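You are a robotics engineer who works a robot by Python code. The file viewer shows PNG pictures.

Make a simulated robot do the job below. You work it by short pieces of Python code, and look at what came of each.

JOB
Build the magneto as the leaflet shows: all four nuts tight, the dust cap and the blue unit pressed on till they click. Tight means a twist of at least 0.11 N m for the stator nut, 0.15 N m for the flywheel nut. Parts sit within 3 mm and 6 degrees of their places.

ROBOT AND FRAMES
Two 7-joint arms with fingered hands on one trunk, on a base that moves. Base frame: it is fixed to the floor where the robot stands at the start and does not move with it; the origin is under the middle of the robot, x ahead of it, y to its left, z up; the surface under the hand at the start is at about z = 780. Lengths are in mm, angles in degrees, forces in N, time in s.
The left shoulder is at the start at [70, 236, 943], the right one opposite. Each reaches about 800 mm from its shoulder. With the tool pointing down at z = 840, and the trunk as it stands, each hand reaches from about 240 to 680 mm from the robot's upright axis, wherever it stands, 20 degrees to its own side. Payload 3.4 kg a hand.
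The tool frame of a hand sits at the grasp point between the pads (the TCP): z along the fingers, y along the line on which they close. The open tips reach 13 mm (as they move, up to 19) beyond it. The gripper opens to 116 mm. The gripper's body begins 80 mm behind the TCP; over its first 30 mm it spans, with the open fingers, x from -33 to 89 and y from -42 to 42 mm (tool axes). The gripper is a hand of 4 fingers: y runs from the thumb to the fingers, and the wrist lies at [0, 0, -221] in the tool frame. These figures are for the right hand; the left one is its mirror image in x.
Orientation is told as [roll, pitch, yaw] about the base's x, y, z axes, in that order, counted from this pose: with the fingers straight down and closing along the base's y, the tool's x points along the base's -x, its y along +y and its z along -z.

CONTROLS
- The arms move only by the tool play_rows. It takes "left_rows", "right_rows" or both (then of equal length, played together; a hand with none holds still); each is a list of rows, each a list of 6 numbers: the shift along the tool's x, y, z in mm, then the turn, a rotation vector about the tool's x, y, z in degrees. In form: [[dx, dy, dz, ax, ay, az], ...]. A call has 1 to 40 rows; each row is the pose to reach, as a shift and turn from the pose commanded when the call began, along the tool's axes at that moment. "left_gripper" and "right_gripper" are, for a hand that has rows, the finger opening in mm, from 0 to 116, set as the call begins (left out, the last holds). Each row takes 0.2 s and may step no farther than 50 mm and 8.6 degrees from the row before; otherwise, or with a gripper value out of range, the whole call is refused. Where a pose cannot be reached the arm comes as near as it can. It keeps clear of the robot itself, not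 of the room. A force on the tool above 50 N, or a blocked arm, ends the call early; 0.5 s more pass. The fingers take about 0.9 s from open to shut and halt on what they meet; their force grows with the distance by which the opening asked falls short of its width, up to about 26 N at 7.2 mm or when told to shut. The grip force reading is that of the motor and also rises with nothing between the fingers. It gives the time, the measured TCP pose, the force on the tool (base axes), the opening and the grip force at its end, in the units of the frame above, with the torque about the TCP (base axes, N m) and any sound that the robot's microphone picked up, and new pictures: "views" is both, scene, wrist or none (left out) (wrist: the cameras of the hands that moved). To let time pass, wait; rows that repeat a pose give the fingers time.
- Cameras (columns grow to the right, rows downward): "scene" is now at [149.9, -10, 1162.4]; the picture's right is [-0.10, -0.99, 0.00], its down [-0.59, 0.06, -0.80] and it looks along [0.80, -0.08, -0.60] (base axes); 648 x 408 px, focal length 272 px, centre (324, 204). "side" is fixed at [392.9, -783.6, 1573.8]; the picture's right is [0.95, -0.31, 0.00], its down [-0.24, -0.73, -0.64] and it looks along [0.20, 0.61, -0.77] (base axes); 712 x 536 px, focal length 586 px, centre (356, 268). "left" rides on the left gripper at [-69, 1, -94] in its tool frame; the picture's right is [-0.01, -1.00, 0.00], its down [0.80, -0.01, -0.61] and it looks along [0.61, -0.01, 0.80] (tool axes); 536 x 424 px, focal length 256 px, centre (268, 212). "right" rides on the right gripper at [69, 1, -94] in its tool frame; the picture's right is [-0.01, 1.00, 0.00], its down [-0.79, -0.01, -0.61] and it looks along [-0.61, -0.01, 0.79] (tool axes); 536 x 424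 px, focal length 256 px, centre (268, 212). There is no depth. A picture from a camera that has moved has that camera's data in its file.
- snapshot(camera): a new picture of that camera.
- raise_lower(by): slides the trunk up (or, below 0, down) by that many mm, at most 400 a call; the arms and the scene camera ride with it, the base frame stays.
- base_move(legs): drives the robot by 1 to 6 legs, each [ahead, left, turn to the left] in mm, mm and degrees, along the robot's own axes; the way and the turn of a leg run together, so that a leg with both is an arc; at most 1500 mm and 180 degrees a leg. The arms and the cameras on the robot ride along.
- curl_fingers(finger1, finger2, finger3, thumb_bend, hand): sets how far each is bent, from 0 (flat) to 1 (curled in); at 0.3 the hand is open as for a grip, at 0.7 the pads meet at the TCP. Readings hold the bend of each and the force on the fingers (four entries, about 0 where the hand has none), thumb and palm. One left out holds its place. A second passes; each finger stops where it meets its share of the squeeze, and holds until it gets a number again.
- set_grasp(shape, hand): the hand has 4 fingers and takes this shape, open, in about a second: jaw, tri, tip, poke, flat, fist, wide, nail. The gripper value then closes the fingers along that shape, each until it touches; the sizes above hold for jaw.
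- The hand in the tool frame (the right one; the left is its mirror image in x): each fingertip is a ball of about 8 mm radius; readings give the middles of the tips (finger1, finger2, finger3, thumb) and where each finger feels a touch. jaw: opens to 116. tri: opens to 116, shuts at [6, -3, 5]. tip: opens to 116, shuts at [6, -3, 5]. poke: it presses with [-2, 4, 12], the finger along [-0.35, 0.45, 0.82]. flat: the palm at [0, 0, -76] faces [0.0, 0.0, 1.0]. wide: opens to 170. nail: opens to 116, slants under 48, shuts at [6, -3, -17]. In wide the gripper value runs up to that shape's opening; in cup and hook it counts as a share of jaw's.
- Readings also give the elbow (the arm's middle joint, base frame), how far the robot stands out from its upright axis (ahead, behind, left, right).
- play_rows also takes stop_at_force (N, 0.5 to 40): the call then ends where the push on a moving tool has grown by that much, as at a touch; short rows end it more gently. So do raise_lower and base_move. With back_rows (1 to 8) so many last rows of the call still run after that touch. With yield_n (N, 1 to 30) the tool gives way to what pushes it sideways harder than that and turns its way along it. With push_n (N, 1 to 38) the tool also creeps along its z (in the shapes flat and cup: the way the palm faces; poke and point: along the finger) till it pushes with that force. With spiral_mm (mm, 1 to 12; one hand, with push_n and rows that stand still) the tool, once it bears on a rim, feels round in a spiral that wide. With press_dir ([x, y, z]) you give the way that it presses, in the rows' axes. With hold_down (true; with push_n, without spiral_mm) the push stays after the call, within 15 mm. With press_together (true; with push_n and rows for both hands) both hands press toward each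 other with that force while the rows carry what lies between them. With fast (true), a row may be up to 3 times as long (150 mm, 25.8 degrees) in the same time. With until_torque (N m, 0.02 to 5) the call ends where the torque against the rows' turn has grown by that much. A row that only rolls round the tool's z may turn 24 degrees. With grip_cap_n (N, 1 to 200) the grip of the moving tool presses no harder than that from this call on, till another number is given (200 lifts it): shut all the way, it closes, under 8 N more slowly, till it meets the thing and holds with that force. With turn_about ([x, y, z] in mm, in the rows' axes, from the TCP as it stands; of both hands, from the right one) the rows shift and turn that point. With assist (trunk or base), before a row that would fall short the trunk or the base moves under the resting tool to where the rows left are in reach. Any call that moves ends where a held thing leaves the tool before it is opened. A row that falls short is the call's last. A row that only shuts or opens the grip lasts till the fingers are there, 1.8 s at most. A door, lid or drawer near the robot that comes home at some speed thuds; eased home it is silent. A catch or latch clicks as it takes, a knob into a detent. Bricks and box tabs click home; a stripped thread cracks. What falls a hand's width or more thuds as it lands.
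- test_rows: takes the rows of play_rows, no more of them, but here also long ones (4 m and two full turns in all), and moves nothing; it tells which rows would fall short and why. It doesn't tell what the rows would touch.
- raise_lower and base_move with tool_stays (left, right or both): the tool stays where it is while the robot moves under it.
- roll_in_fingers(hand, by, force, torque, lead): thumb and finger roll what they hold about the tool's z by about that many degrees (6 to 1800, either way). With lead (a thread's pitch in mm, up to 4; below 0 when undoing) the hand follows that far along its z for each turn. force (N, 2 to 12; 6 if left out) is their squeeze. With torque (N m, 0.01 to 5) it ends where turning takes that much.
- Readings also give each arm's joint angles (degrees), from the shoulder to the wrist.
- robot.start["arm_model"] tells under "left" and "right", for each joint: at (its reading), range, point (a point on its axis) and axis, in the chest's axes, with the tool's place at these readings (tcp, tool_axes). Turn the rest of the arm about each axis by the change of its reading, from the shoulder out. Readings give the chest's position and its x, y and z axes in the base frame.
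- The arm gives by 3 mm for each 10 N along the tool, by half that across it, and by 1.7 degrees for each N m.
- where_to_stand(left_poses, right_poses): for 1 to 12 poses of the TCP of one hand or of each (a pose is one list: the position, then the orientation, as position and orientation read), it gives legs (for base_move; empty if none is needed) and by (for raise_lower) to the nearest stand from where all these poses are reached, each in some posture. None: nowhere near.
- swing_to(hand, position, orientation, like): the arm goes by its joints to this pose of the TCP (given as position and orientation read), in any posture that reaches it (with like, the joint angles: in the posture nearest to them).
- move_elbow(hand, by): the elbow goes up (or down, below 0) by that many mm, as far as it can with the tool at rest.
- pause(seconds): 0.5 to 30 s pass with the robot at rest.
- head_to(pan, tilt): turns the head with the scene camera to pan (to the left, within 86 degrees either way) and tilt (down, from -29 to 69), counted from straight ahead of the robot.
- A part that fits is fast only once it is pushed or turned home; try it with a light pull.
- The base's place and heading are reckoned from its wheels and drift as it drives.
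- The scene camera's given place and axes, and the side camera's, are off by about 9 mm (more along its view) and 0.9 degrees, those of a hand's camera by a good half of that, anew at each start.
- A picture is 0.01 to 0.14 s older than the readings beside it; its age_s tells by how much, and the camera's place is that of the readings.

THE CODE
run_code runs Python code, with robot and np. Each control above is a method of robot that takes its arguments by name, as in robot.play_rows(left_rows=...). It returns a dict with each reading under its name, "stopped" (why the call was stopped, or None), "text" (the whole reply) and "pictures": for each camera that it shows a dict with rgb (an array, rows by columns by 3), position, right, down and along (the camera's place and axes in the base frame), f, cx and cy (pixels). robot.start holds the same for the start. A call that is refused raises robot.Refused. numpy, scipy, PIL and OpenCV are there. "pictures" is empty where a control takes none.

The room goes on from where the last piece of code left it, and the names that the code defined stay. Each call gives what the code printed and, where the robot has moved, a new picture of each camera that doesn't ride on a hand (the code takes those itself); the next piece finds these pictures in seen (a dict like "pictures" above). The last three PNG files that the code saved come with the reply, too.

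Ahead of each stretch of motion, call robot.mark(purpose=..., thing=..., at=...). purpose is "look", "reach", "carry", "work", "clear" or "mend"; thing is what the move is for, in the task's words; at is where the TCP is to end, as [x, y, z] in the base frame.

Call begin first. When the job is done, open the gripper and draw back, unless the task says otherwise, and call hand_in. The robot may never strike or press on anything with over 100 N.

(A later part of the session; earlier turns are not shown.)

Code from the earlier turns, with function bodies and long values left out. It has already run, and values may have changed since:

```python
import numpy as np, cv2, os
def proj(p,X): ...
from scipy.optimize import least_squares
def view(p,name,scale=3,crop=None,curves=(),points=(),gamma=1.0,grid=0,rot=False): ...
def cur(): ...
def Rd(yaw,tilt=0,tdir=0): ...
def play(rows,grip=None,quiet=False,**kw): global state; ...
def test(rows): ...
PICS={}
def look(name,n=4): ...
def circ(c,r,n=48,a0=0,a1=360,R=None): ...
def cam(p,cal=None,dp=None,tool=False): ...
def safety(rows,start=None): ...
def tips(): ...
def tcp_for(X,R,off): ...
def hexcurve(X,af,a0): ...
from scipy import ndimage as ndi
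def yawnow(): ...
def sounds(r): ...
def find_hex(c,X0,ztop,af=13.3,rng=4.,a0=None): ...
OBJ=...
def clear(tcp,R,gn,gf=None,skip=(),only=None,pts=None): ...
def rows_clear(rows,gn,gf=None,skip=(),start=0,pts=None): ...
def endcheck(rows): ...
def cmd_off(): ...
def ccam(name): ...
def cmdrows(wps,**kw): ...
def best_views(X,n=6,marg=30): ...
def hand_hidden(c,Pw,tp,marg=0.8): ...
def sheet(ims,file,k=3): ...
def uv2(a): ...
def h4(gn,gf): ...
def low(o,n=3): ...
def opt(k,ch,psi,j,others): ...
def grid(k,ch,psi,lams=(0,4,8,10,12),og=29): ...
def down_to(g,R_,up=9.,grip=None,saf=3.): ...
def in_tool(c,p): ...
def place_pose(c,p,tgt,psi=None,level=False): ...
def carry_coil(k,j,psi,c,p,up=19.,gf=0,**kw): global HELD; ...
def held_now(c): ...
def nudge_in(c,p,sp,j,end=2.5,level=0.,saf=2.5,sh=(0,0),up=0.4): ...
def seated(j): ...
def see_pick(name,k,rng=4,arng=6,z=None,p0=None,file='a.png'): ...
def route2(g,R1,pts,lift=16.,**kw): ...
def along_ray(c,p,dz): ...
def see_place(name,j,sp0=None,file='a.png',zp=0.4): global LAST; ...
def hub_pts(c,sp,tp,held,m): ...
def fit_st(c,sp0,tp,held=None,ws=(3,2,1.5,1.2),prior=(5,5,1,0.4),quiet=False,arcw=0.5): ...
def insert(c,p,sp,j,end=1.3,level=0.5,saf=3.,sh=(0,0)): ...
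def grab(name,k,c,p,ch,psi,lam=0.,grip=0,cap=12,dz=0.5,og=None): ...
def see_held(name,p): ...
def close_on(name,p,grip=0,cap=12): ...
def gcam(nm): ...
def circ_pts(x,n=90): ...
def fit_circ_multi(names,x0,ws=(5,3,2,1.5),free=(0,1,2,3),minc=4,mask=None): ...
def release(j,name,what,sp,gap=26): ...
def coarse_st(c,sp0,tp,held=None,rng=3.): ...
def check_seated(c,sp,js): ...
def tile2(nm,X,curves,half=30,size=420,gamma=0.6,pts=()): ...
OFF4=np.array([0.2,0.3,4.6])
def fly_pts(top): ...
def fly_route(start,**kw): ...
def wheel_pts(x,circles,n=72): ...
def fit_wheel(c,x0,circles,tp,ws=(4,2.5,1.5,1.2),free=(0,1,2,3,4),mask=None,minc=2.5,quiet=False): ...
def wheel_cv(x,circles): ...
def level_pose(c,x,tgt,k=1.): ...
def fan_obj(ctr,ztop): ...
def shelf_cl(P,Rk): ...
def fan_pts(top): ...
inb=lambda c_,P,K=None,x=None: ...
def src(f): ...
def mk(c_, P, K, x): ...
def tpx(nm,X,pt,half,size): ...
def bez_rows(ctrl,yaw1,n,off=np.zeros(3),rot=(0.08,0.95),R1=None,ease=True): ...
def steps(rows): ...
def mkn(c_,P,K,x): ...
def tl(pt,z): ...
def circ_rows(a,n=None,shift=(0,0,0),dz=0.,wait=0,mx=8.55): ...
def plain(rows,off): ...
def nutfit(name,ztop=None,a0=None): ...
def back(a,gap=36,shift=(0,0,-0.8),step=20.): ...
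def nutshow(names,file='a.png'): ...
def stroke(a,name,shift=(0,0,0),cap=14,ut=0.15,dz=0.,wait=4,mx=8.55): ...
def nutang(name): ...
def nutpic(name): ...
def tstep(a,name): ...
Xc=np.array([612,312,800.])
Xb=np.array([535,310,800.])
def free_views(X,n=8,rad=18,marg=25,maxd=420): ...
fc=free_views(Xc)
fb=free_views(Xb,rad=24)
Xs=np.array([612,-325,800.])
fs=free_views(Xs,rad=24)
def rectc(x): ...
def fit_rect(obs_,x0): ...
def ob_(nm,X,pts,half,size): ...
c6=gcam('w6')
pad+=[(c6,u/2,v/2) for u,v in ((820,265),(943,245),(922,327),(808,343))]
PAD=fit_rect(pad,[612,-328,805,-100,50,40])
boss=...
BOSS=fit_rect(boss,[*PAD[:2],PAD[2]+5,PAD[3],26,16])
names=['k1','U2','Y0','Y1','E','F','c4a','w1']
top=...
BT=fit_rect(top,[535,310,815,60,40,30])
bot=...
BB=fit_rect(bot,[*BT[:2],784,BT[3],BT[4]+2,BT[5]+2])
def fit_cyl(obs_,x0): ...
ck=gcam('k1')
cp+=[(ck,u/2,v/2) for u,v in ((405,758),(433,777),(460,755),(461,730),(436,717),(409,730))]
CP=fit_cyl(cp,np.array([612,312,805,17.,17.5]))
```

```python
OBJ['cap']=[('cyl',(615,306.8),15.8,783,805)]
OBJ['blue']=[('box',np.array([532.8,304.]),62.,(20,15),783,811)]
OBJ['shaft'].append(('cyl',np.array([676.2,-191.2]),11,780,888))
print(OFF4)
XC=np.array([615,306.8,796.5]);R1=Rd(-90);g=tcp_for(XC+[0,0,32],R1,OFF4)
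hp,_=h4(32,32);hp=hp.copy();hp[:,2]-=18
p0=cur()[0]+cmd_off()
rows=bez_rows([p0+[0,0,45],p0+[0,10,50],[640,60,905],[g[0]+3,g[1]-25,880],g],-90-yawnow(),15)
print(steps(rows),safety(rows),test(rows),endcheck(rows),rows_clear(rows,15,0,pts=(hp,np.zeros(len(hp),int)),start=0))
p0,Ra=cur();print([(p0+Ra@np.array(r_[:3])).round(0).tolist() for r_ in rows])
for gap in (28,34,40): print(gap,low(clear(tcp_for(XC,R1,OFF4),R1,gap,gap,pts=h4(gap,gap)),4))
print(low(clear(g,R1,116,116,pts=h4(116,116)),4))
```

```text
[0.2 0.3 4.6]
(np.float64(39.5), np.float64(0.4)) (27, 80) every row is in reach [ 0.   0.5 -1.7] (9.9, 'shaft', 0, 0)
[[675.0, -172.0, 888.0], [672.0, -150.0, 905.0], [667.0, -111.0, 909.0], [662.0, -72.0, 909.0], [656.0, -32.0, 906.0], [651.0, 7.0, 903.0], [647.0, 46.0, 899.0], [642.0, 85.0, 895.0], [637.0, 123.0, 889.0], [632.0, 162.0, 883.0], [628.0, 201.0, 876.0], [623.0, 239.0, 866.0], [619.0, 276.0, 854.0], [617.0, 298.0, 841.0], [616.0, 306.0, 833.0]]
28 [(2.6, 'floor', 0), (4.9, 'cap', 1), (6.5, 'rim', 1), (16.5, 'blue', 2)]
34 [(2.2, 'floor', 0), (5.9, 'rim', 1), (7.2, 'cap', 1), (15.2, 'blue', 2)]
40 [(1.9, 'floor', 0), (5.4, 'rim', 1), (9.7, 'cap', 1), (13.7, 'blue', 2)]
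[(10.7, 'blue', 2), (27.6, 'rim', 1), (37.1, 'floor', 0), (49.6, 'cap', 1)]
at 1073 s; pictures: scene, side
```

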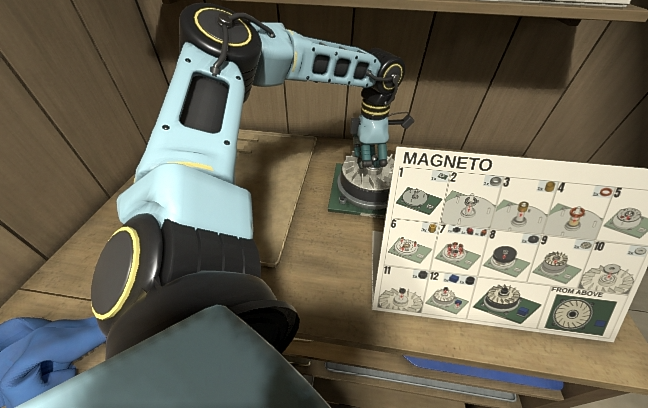

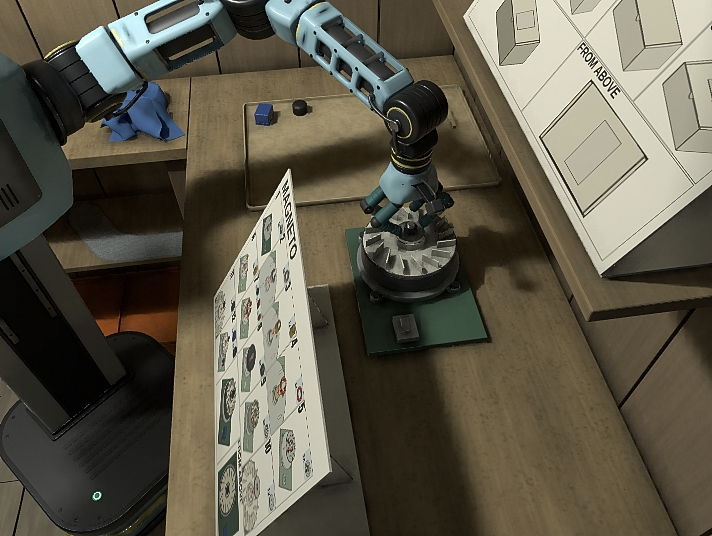

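```python
g=tcp_for(XC+[0,0,41],R1,OFF4);p0=cur()[0]+cmd_off()
rows=bez_rows([p0+[0,0,45],p0+[0,10,50],[640,60,905],[g[0]+3,g[1]-25,884],g],-90-yawnow(),15)
t=test(rows);print(t,safety(rows),steps(rows))
assert 'every row is in reach' in t
robot.mark(purpose='reach',thing='dust cap',at=[615.,307.,802.])
r=play(rows);sounds(r)
r=robot.set_grasp(shape='tip',hand='left');state=r
look('d1',5);c=ccam('d1')
CC=[(15.6,0)]
xc=fit_wheel(c,[615,306.8,805,0,0],CC,PICS['d1']['tips'],free=(0,1),ws=(6,4,2.5,1.5))
sheet([tile2(c,xc[:3]-[0,0,10],[],half=34,size=600,gamma=0.45),tile2(c,xc[:3]-[0,0,10],[circ(xc[:3],15.6),circ([*xc[:2],783.7],15.6)],half=34,size=600,gamma=0.45)],'a.png',2)
view(c,'b.png',2,gamma=0.6,curves=[rectc([532.8,304,811,62,40,30]),rectc([532.8,304,784,62,40,30])])
```

```text
every row is in reach (27, 80) (np.float64(39.3), np.float64(0.4))
stopped: None | clock 1077.0 | position [615.7, 307.6, 842.8] | orientation [0.0, -0.3, -90.0] | ft_force [-0.1, -0.1, 0.0] | moment [0.0, -0.02, 0.02] | finger_gap 31.7 | grasp_force 0.0 | joint angles [72.4, 140.1, -94.4, 91.5, -76.2, 74.1, -172.6] | elbow [319.7, 321.5, 1141.2]
    left joints allow a turn about the tool's z of : [0.0, -360.0]
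wheel [614.99 302.79 805.     0.     0.  ] [(54, 0.1)] sd [0.06 0.07]
at 1078 s; pictures: scene, side, a.png, b.png
```

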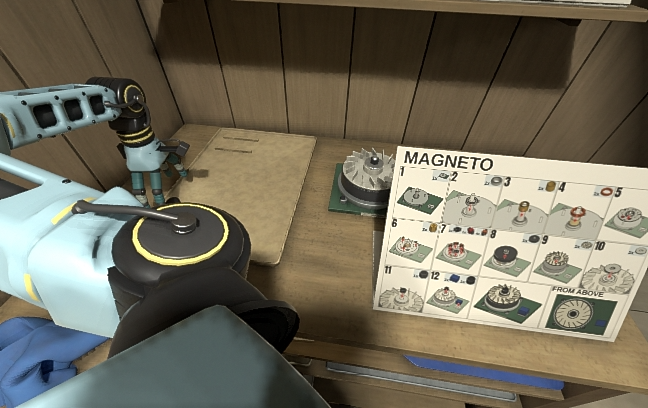

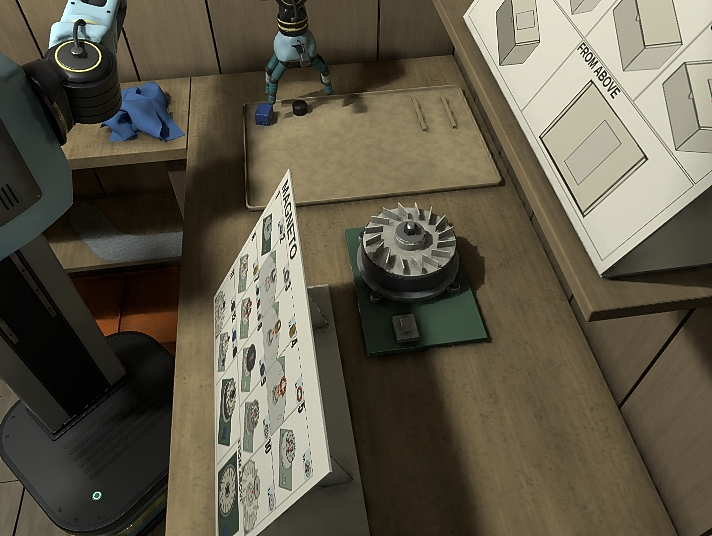

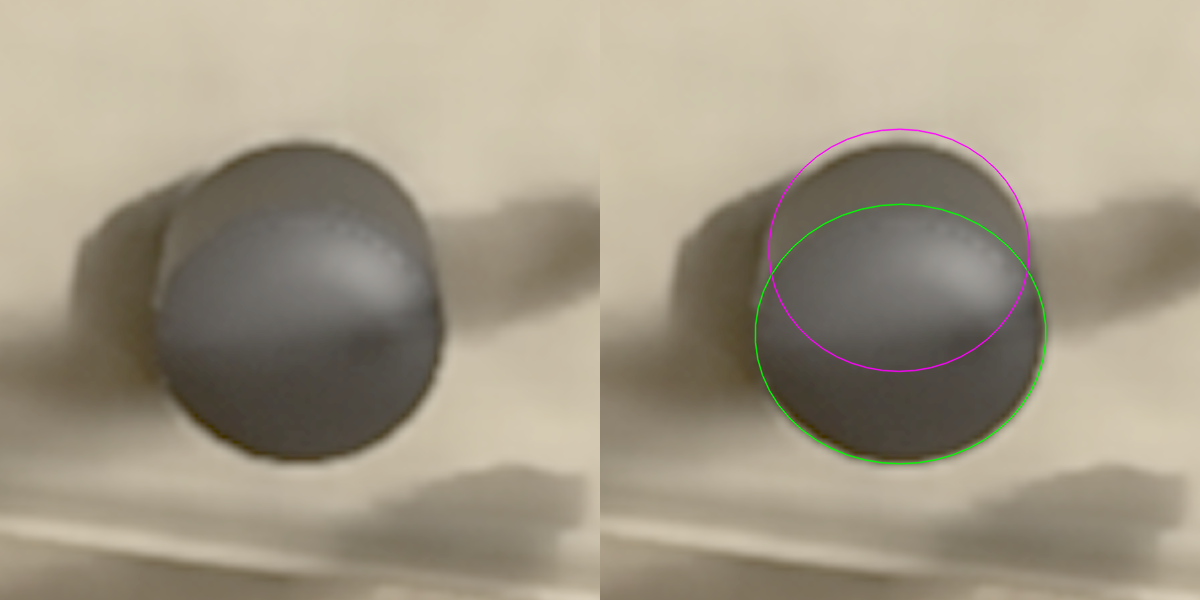

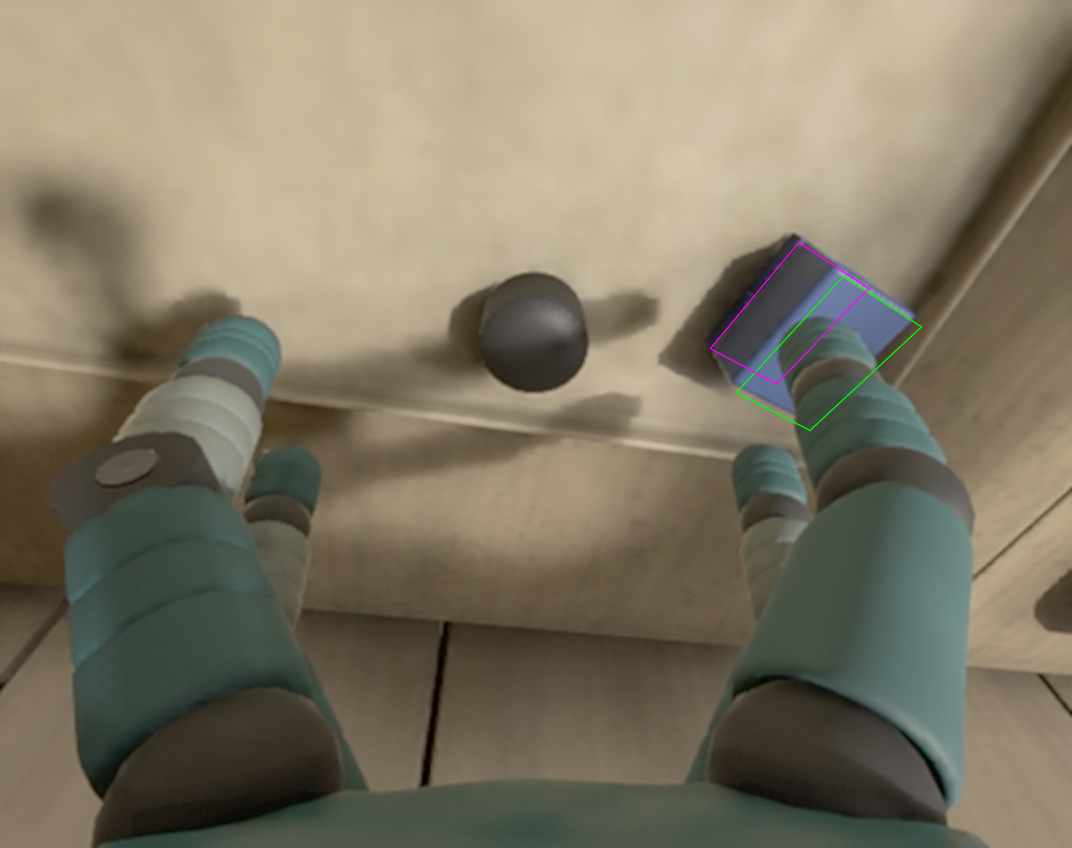

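```python
def sil_pts(c_,X,r,z0,z1,w=(4,2.5,1.5),n=64):
    P_=np.vstack([circ([X[0],X[1],z1],r,90),circ([X[0],X[1],z0],r,90)]);q=proj(c_,P_);hull=q[cv2.convexHull(q.astype(np.float32),returnPoints=False)[:,0]]
    L=np.r_[0,np.cumsum(np.linalg.norm(np.diff(np.vstack([hull,hull[:1]]),axis=0),axis=1))];s=np.linspace(0,L[-1],n,endpoint=False);hh=np.vstack([hull,hull[:1]])
    return np.c_[np.interp(s,L,hh[:,0]),np.interp(s,L,hh[:,1])]
def cyl_res(c_,y,z0,pts):
    P_=np.vstack([circ([y[0],y[1],y[2]],y[3],90),circ([y[0],y[1],z0],y[3],90)]);h=cv2.convexHull((proj(c_,P_)*50).astype(np.float32))
    return np.array([cv2.pointPolygonTest(h,(float(u*50),float(v*50)),True)/50 for u,v in pts])
def fit_sil(c_,y0,z0,free=(0,1,2,3),ws=(4,2.5,1.5),tp=None):
    y=np.array(y0,float);free=list(free);g_=ndi.gaussian_filter(c_['rgb'].astype(float).mean(2),0.6)
    for w in ws:
        q=sil_pts(c_,y,y[3],z0,y[2]);t=np.roll(q,-1,0)-np.roll(q,1,0);nn=np.c_[t[:,1],-t[:,0]];nn/=np.linalg.norm(nn,axis=1)[:,None]
        if ((q-q.mean(0))*nn).sum()<0: nn=-nn
        s=np.arange(-w,w+.01,0.1);V=ndi.map_coordinates(g_,[q[:,1,None]+nn[:,1,None]*s-.5,q[:,0,None]+nn[:,0,None]*s-.5],order=3);G=np.gradient(V,axis=1)/0.1
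        j=G.argmax(1);ok=(G.max(1)>8)&(j>0)&(j<len(s)-1);E=(q+nn*s[j][:,None])[ok]
        def f(v): yy=y.copy();yy[free]=v;return cyl_res(c_,yy,z0,E)
        so=least_squares(f,y[free],loss='cauchy',f_scale=0.4,jac=lambda v:np.array([(f(v+0.05*e)-f(v-0.05*e))/0.1 for e in np.eye(len(v))]).T);y[free]=so.x
    print('sil',y.round(2),ok.sum(),np.median(np.abs(so.fun)).round(2));return y
y=fit_sil(c,[615,304,803,15.7],783.7)
XC=np.array([y[0],y[1],796.0]);R1=Rd(-82);g=tcp_for(XC,R1,OFF4)
rows=cmdrows([(g+[0,0,24],R1,5),(g+[0,0,4],R1,8),(g,R1,3)],ease=False)
print(len(rows),test(rows),low(clear(g,R1,32,32,pts=h4(32,32)),4))
r=play(rows,grip=32,stop_at_force=3,quiet=True);sounds(r);print(r['stopped'],cur()[0]+cmd_off(),state['left_ft_force'],state['left_finger forces'],tips().tolist(),state['left_joint angles'])
look('d2',5);c=ccam('d2');y2=fit_sil(c,y,783.7);print(c['R'].T@(y2[:3]-c['tcp']))
sheet([tile2(c,y2[:3]-[0,0,10],[],half=36,size=600,gamma=0.45),tile2(c,y2[:3]-[0,0,10],[circ(y2[:3],y2[3]),circ([*y2[:2],783.7],y2[3])],half=36,size=600,gamma=0.45)],'a.png',2)
```

```text
sil [614.99 304.71 801.47  16.18] 49 0.1
7 every row is in reach [(1.8, 'floor', 0), (5.0, 'cap', 1), (5.5, 'rim', 1), (11.2, 'blue', 2)]
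None [614.8 304.3 801. ] [0.7, 0.6, -0.4] [0.0, 0.1, 0.0, 0.0, 0.0, 0.0] [[-19.2, 23.4, 5.0], [19.2, 23.4, 5.3], [18.9, -22.6, 4.9], [-19.0, -24.5, 4.8]] [73.4, 137.8, -101.1, 91.4, -77.2, 67.6, -163.9]
sil [614.14 306.64 803.83  16.13] 30 0.12
[ 2.4  -0.33 -2.84]
at 1080 s; pictures: scene, side, a.png
```

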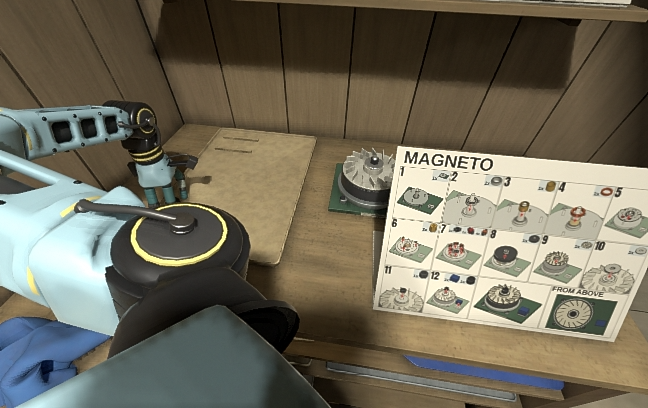

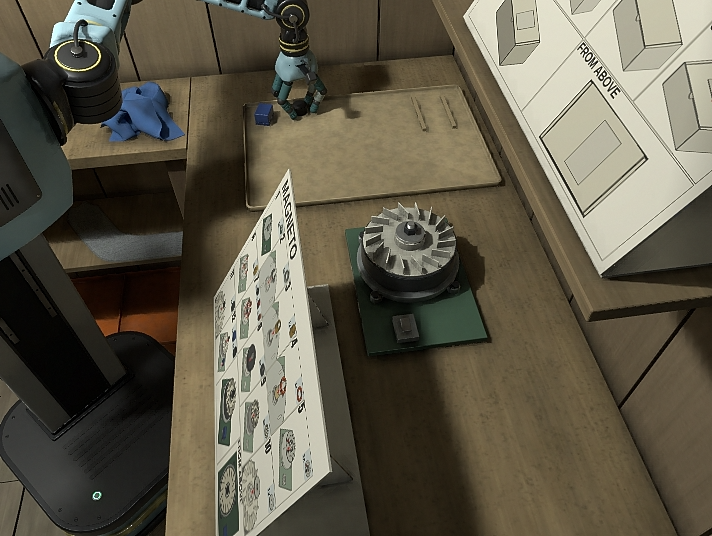

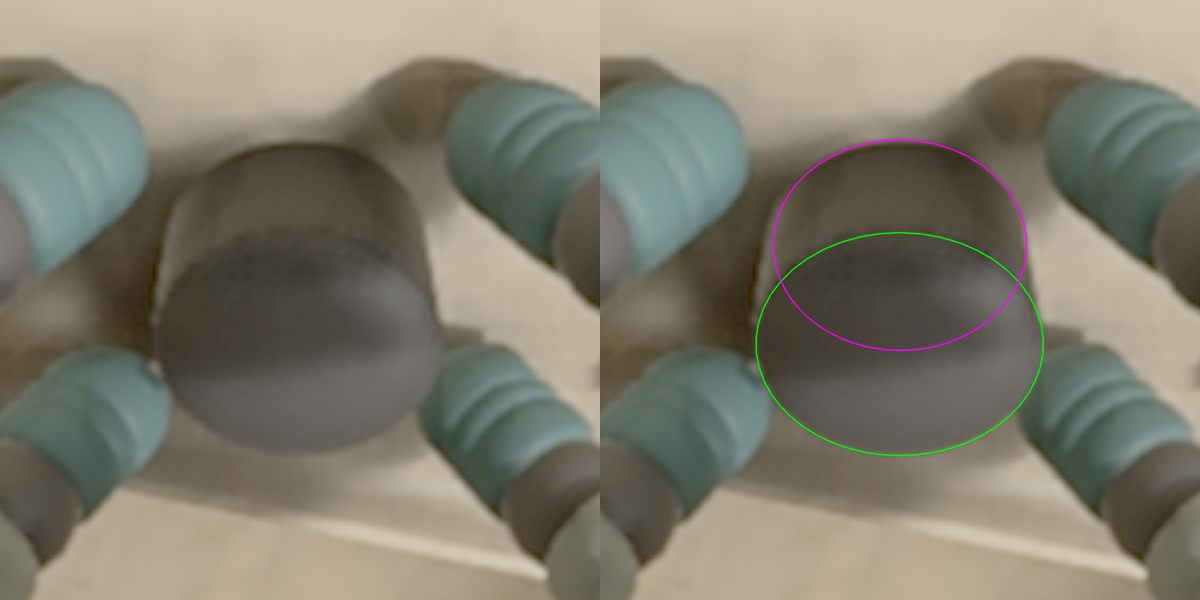

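```python
r=play([[1.0,-0.3,0.2,0,0,0]]+[[1.8,-0.5,0.4,0,0,0]]*7,grip=0,grip_cap_n=9,quiet=True);sounds(r)
print(r['stopped'],cur()[0]+cmd_off(),state.get('left_mean force'),state['left_finger forces'],tips().tolist(),state.get('left_touch'),state['left_finger_gap'])
look('d3',5);c=ccam('d3');y3=fit_sil(c,y2,783.7,free=(0,1,2));print(c['R'].T@(y3[:3]-c['tcp']))
sheet([tile2(c,y3[:3]-[0,0,10],[],half=36,size=600,gamma=0.45),tile2(c,y3[:3]-[0,0,10],[circ(y3[:3],y3[3]),circ([*y3[:2],783.7],y3[3])],half=36,size=600,gamma=0.45)],'a.png',2)
```

```text
None [613.82 305.76 800.25] [-0.06, -0.35, 0.03] [8.9, 6.5, 7.9, 0.0, 4.6, 0.0] [[-18.3, 10.4, 3.0], [19.3, 6.6, 4.1], [19.1, -11.3, 3.9], [-18.8, -7.9, 3.0]] [[-14.5, 7.5, 2.8], [15.2, 6.1, 5.7], [13.3, -7.8, 4.1], [-14.9, -7.1, 4.6]] 8.4
sil [613.22 306.12 803.49  16.13] 15 0.11
[ 0.43 -0.54 -3.24]
at 1082 s; pictures: scene, side, a.png
```

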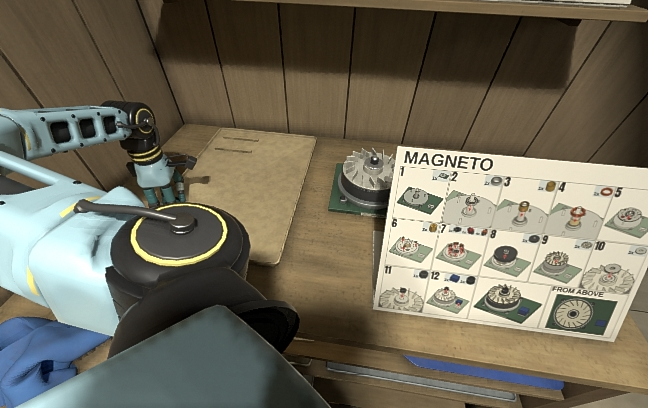

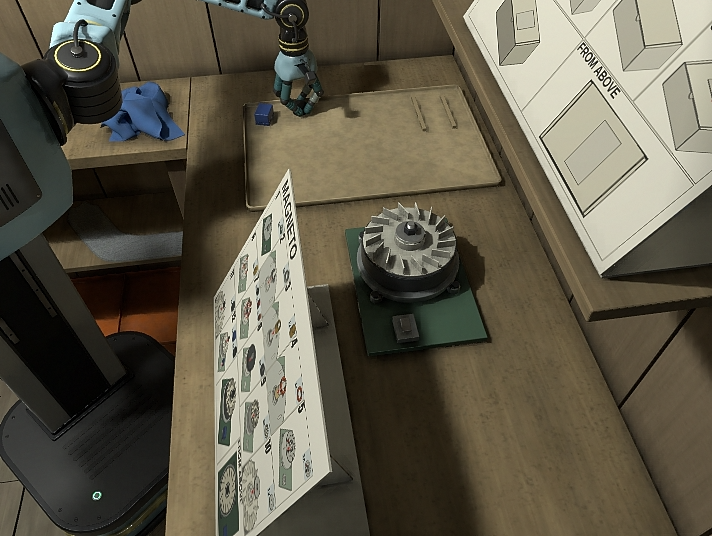

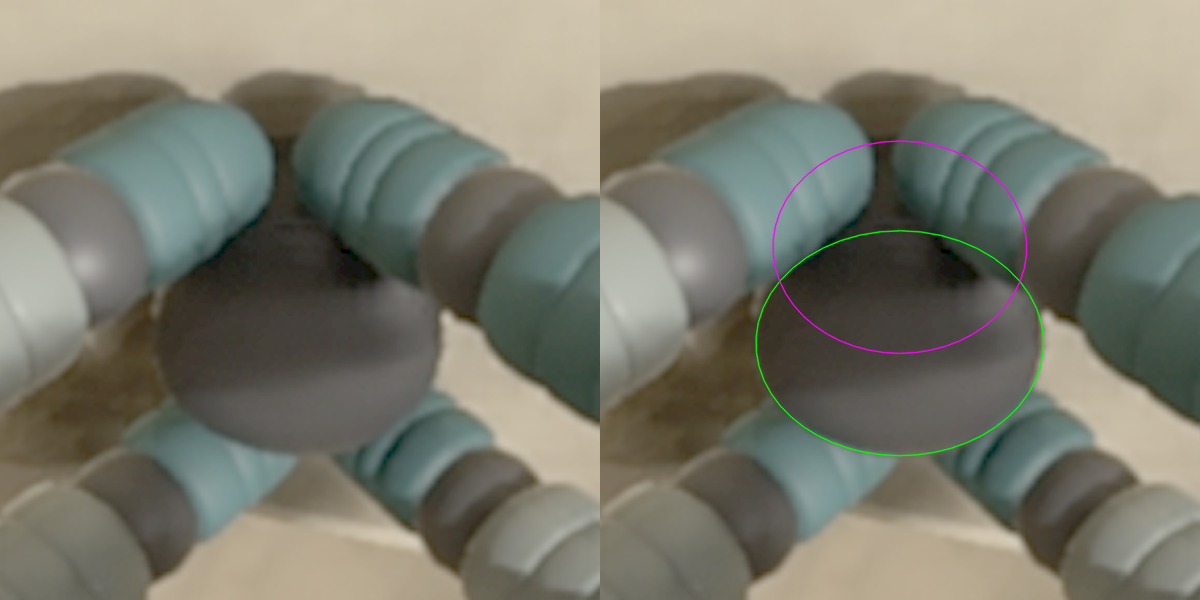

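```python
CO=np.array([0.1,-0.4,-3.2])
OBJ.pop('cap',None)
held=np.array([[CO[0]+12*np.cos(a),CO[1]+12*np.sin(a),12.3,4.2] for a in np.radians(np.arange(0,360,30))]+[[0,0,12.3,4.2]])
ptsC=np.vstack([h4(4,4)[0],held])
p0=cur()[0]+cmd_off()
for yaw in (-82,-50,-20):
    g=np.array([675.8,-190.8,917.8])
    rows=bez_rows([p0+[0,0,90],[625,120,925],[655,-100,921],g],yaw-yawnow(),17)
    print(yaw,steps(rows),safety(rows),test(rows),endcheck(rows),rows_clear(rows,15,0,pts=(ptsC,np.zeros(len(ptsC),int)),start=1))
p0,Ra=cur();print([(p0+Ra@np.array(r_[:3])).round(0).tolist() for r_ in rows])
print(state['left_finger forces'])
```

```text
-82 (np.float64(36.0), np.float64(0.0)) (9, 77) every row is in reach [ 1.9 -0.2 -3.2] (5.9, 'shaft', 0, 16)
-50 (np.float64(36.0), np.float64(2.2)) (9, 80) every row is in reach [ 2.  -0.1 -3.2] (5.9, 'shaft', 0, 16)
-20 (np.float64(36.0), np.float64(4.2)) (9, 93) every row is in reach [ 1.8 -0.3 -3.2] (5.9, 'shaft', 0, 16)
[[614.0, 304.0, 816.0], [615.0, 291.0, 840.0], [617.0, 264.0, 863.0], [620.0, 232.0, 878.0], [623.0, 198.0, 890.0], [626.0, 163.0, 899.0], [630.0, 127.0, 905.0], [634.0, 92.0, 910.0], [638.0, 56.0, 914.0], [642.0, 21.0, 917.0], [647.0, -15.0, 919.0], [652.0, -51.0, 920.0], [657.0, -86.0, 921.0], [663.0, -122.0, 921.0], [669.0, -157.0, 920.0], [674.0, -180.0, 920.0], [676.0, -191.0, 919.0]]
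[8.9, 6.5, 7.9, 0.0, 4.6, 0.0]
at 1082 s; pictures: scene, side
```

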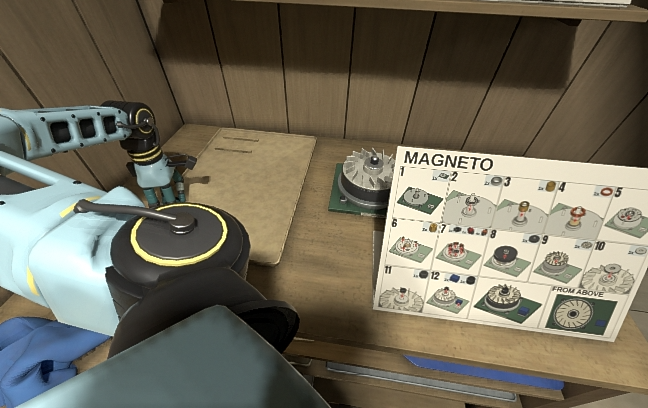

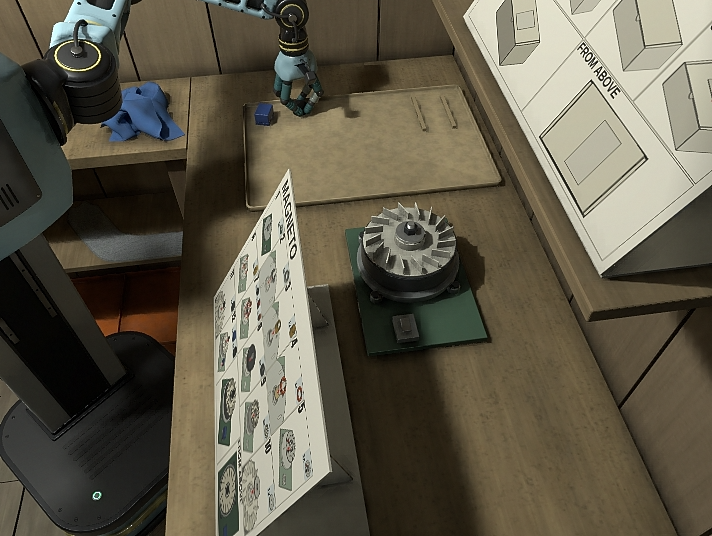

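```python
p0=cur()[0]+cmd_off();g=np.array([668.,-153.,918.])
rows=bez_rows([p0+[0,0,90],[625,130,922],[652,-70,920],g],-76-yawnow(),16)
t=test(rows);print(steps(rows),safety(rows),t,endcheck(rows),cmd_off())
assert 'every row is in reach' in t
robot.mark(purpose='carry',thing='dust cap',at=[675.8,-190.8,893.])
r=play(rows);sounds(r);print(state['left_finger forces'],tips().tolist())
look('d4',5);c=ccam('d4');tp=PICS['d4']['tips'];print(c['tcp'])
St=fit_wheel(c,[675.8,-190.8,895.5,0,0],[(5.3,0)],tp,free=(0,1),ws=(6,4,2.5,1.5))
Q,a0,af,sc=find_hex(c,np.array([St[0],St[1],887.8]),887.8,af=18.6,rng=2.5);print(Q,a0,af,sc)
xw=fit_wheel(c,[Q[0],Q[1],876.3,0,0],[(23.65,0)],tp,free=(0,1))
Ct=c['tcp']+c['R']@CO
xc=fit_wheel(c,[*Ct,0,0],[(16.1,0)],tp,free=(0,1));print('cap in tool',c['R'].T@(xc[:3]-c['tcp']))
sheet([tile2(c,Q,[circ(St[:3],5.3),hexcurve(Q,18.8,a0),circ(xw[:3],23.65)],half=34,size=600,gamma=0.6),tile2(c,Ct,[circ(xc[:3],16.1)],half=34,size=600,gamma=0.5)],'a.png',2)
```

```text
(np.float64(35.9), np.float64(0.5)) (16, 76) every row is in reach [ 1.7 -0.2 -2.4] [-0.38 -0.04 -1.65]
stopped: None | clock 1085.6 | position [669.4, -152.0, 917.7] | orientation [0.1, 0.3, -75.7] | ft_force [0.0, -0.1, -0.5] | moment [-0.02, 0.0, -0.01] | finger_gap 7.9 | grasp_force 8.8 | joint angles [63.6, 70.2, -45.5, 81.5, -102.2, 107.8, -101.2] | elbow [516.7, 99.3, 1055.5]
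    left_touch : [[-13.8, 8.3, 3.5], [15.5, 5.1, 5.4], [13.7, -7.8, 4.1], [-16.5, -5.7, 5.1]]
    left joints allow a turn about the tool's z of : [70.0, -270.0]
[10.9, 7.6, 10.4, 0.0, 6.5, 0.0] [[-18.3, 10.4, 3.0], [19.1, 6.6, 3.3], [19.0, -10.4, 4.1], [-18.8, -7.9, 3.0]]
[ 669.88 -153.18  917.1 ]
wheel [ 675.75 -191.43  895.5     0.      0.  ] [(57, 0.49)] sd [0.07 0.06]
[ 675.95 -191.23  887.8 ] 20.0 18.5 2.5022649018892134
wheel [ 676.62 -191.67  876.3     0.      0.  ] [(64, 0.4)] sd [0.06 0.07]
wheel [ 669.61 -153.25  920.3     0.      0.  ] [(27, 0.24)] sd [0.08 0.17]
cap in tool [ 0.02 -0.27 -3.2 ]
at 1086 s; pictures: scene, side, a.png
```

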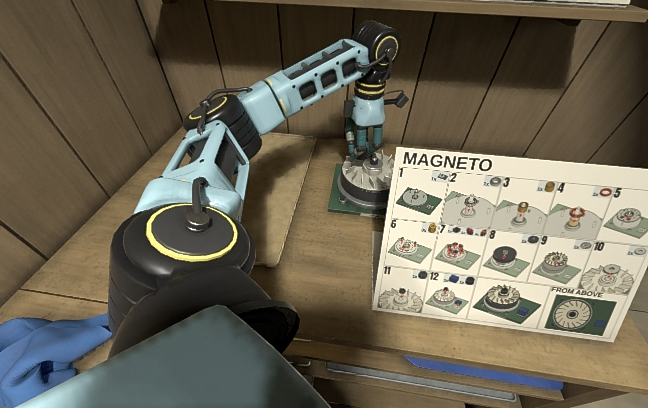

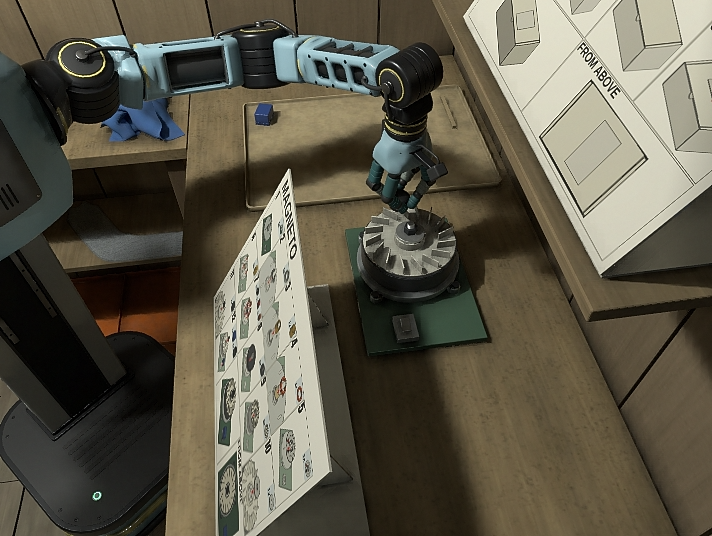

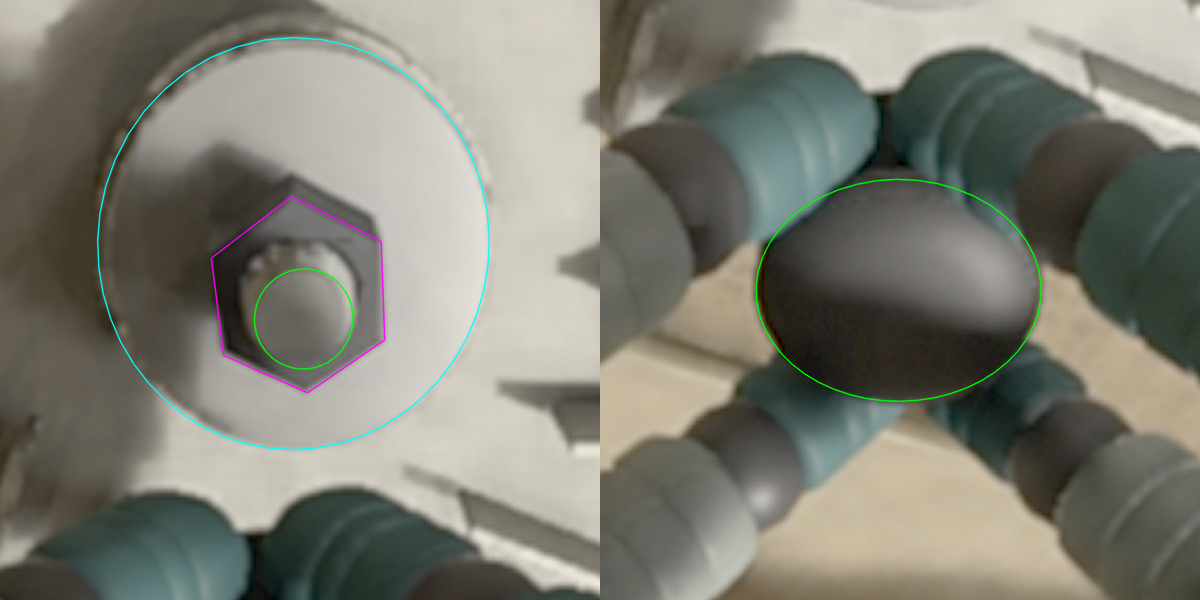

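```python
CO=np.array([0.05,-0.3,-3.2]);R1=Rd(yawnow())
XS=np.array([675.9,-191.3,0.])
def capat(zb): return tcp_for([XS[0],XS[1],zb+19.7],R1,CO)
rows=cmdrows([(capat(901.3),R1,13)],ease=True);print(len(rows),safety(rows),test(rows))
r=play(rows,quiet=True);print(r['stopped'],cur()[0]+cmd_off(),state['left_ft_force'])
rows=cmdrows([(capat(898),R1,4),(capat(890),R1,4),(capat(876),R1,2)],ease=False)
r=play(rows,stop_at_force=3,quiet=True);sounds(r);print(r['stopped'],cur()[0]+cmd_off(),'cap bottom',(cur()[0]+cmd_off())[2]-16.5,state['left_ft_force'],state['left_moment'],state['left_finger forces'],state.get('left_touch'))
look('d5',5);c=ccam('d5');tp=PICS['d5']['tips'];Ct=c['tcp']+c['R']@CO
xc=fit_wheel(c,[*Ct,0,0],[(16.1,0)],tp,free=(0,1));print('cap in tool',c['R'].T@(xc[:3]-c['tcp']))
sheet([tile2(c,Ct-[0,0,10],[],half=40,size=600,gamma=0.6),tile2(c,Ct-[0,0,10],[circ(xc[:3],16.1),circ([676.6,-191.7,876.3],23.65)],half=40,size=600,gamma=0.6)],'a.png',2)
```

```text
4 (10, 79) every row is in reach
None [ 676.14 -191.15  917.1 ] [0.0, 0.8, 0.2]
stopped in row 10 (left hand): the force on the tool changed by as much as was asked; the commanded pose now lies on the row's line, as far along as the tool got [ 675.96 -190.98  894.95] cap bottom 878.450104625898 [-1.1, 2.4, 1.0] [0.0, 0.0, 0.01] [12.7, 10.1, 11.8, 0.0, 7.0, 0.0] [[-15.3, 6.5, 3.4], [15.3, 5.2, 7.9], [13.9, -7.1, 3.6], [-15.5, -6.2, 5.6]]
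wheel [ 675.58 -191.54  898.15    0.      0.  ] [(27, 0.27)] sd [0.08 0.16]
cap in tool [-0.46 -0.51 -3.2 ]
at 1090 s; pictures: scene, side, a.png
```

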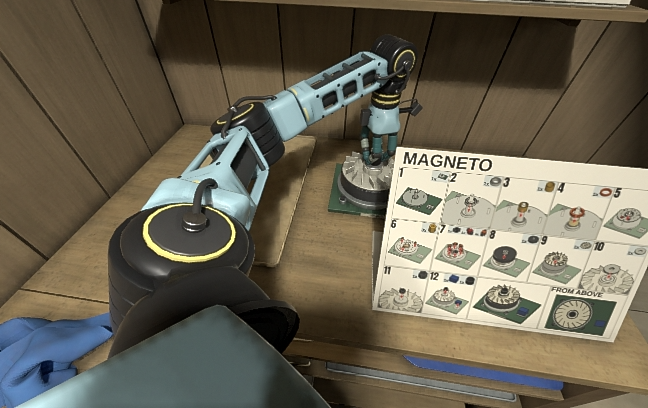

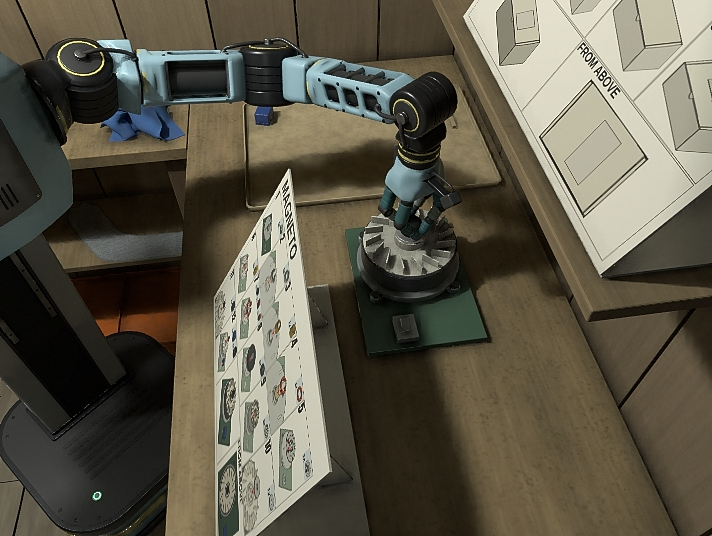

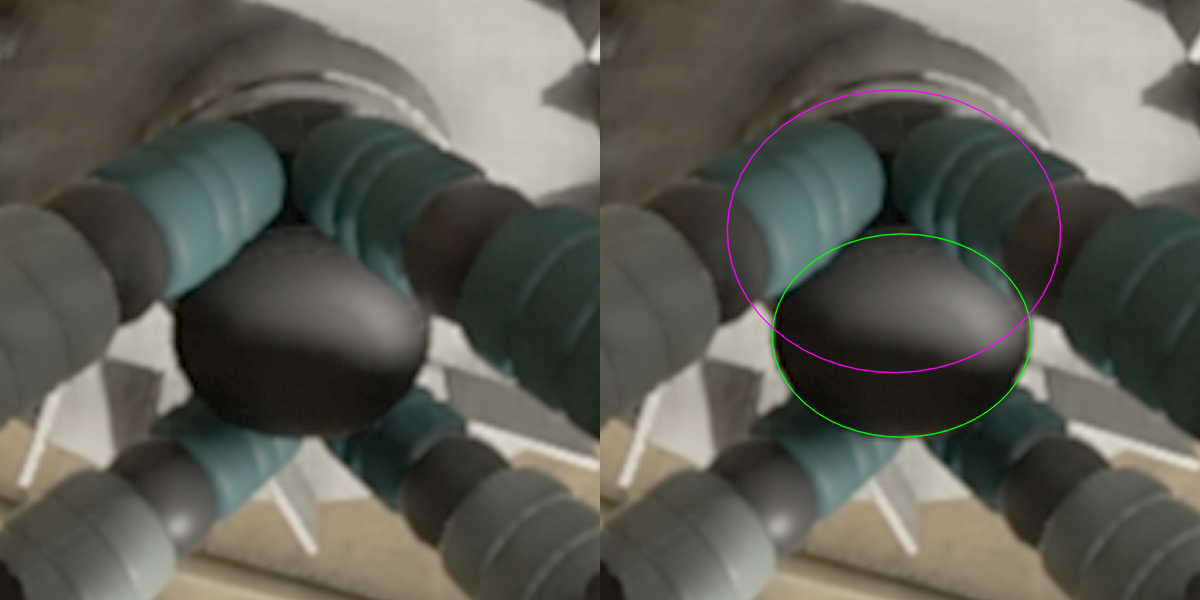

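```python
robot.mark(purpose='work',thing='dust cap',at=[675.8,-190.6,892.])
d=cur()[1].T@np.array([-0.2,0.45,0.])
rows=[[float(d[0]),float(d[1]),z,0,0,0] for z in (0.5,1.5,2.5,3.5,4.5,5.5,6.5,7.5,8.5)]
r=play(rows,stop_at_force=18,quiet=True);sounds(r);print(r['stopped'],state['left_position'],cur()[0]+cmd_off(),state['left_ft_force'],state['left_moment'],state['left_finger forces'],state.get('left_touch'),tips().tolist())
print([ (k,v) for k,v in r.items() if k not in robot.start and not k.startswith('right')])
look('d6',5);c=cam(PICS['d6']);tp=PICS['d6']['tips'];Ct=c['tcp']+c['R']@CO
xc=fit_wheel(c,[*Ct,0,0],[(16.1,0)],tp,free=(0,1));print('cap in tool',c['R'].T@(xc[:3]-c['tcp']))
sheet([tile2(c,Ct-[0,0,10],[],half=40,size=600,gamma=0.6),tile2(c,Ct-[0,0,10],[circ(xc[:3],16.1),circ([676.6,-191.7,876.3],23.65)],half=40,size=600,gamma=0.6)],'a.png',2)
```

```text
!! heard: snap
None [675.9, -190.5, 892.7] [ 676.14 -191.27  886.23] [3.1, 0.9, 14.5] [0.11, -0.03, -0.01] [14.8, 12.9, 11.0, 0.0, 7.7, 0.0] [[-13.9, 7.4, 3.0], [14.1, 5.3, 8.2], [13.4, -6.7, 4.9], [-15.7, -4.6, 5.0]] [[-18.4, 10.1, 4.0], [19.4, 6.1, 1.8], [19.0, -10.4, 4.1], [-19.5, -7.3, 2.0]]
[('left_touch', [[-13.9, 7.4, 3.0], [14.1, 5.3, 8.2], [13.4, -6.7, 4.9], [-15.7, -4.6, 5.0]]), ("left joints allow a turn about the tool's z of", [70.0, -280.0]), ('heard', 'snap')]
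wheel [ 675.92 -190.19  896.58    0.      0.  ] [(26, 0.18)] sd [0.07 0.14]
cap in tool [ 0.51 -0.15 -3.2 ]
at 1092 s; pictures: scene, side, a.png
```

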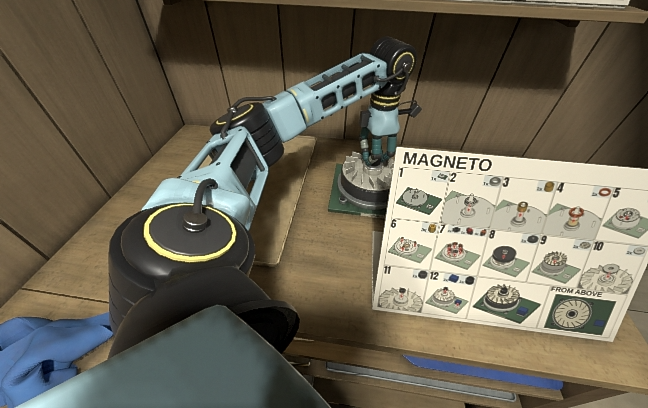

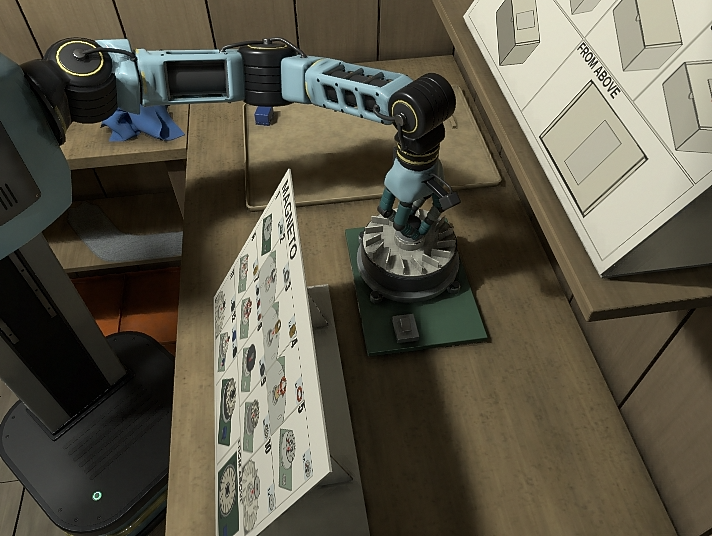

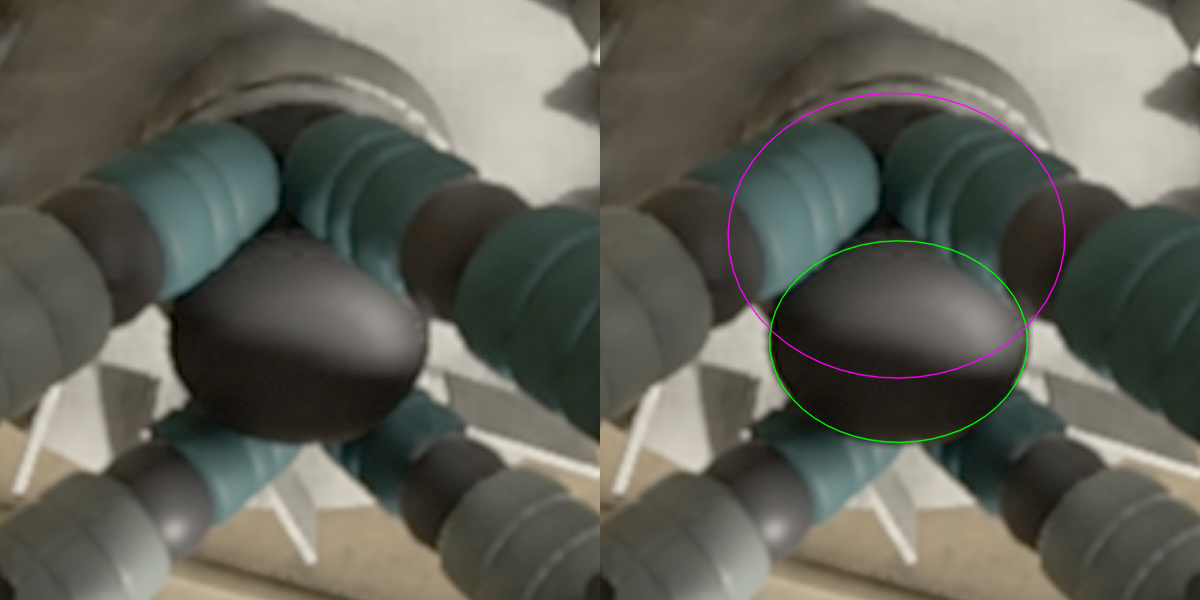

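```python
rows=[[0,0,-3.5,0,0,0],[0,0,-6.3,0,0,0],[0,0,-6.3,0,0,0]]
r=play(rows,quiet=True);sounds(r);print(r['stopped'],state['left_position'],cur()[0]+cmd_off(),state['left_ft_force'],state.get('left_mean force'))
rows=[[0,0,-z,0,0,0] for z in (0.7,1.4,2.1,2.1,2.1,2.1)]
r=play(rows,stop_at_force=6,quiet=True);sounds(r);print(r['stopped'],state['left_position'],cur()[0]+cmd_off(),state['left_ft_force'],state.get('left_mean force'),state['left_finger forces'])
look('d7',4)
sheet([tile2(cam(PICS[k]),[675.9,-191.3,887],[circ([676.3,-191.3,876.3],23.65)],half=36,size=500,gamma=0.6) for k in ('d5','d6','d7')],'a.png',3)
```

```text
None [675.9, -190.6, 892.9] [ 676.15 -191.28  893.22] [-0.7, 2.0, 3.6] None
None [675.7, -190.1, 893.8] [ 676.15 -191.28  895.22] [-1.6, 2.5, -3.0] [-1.39, 2.14, -2.24] [13.4, 11.1, 11.5, 0.1, 6.4, 0.0]
at 1094 s; pictures: scene, side, a.png
```

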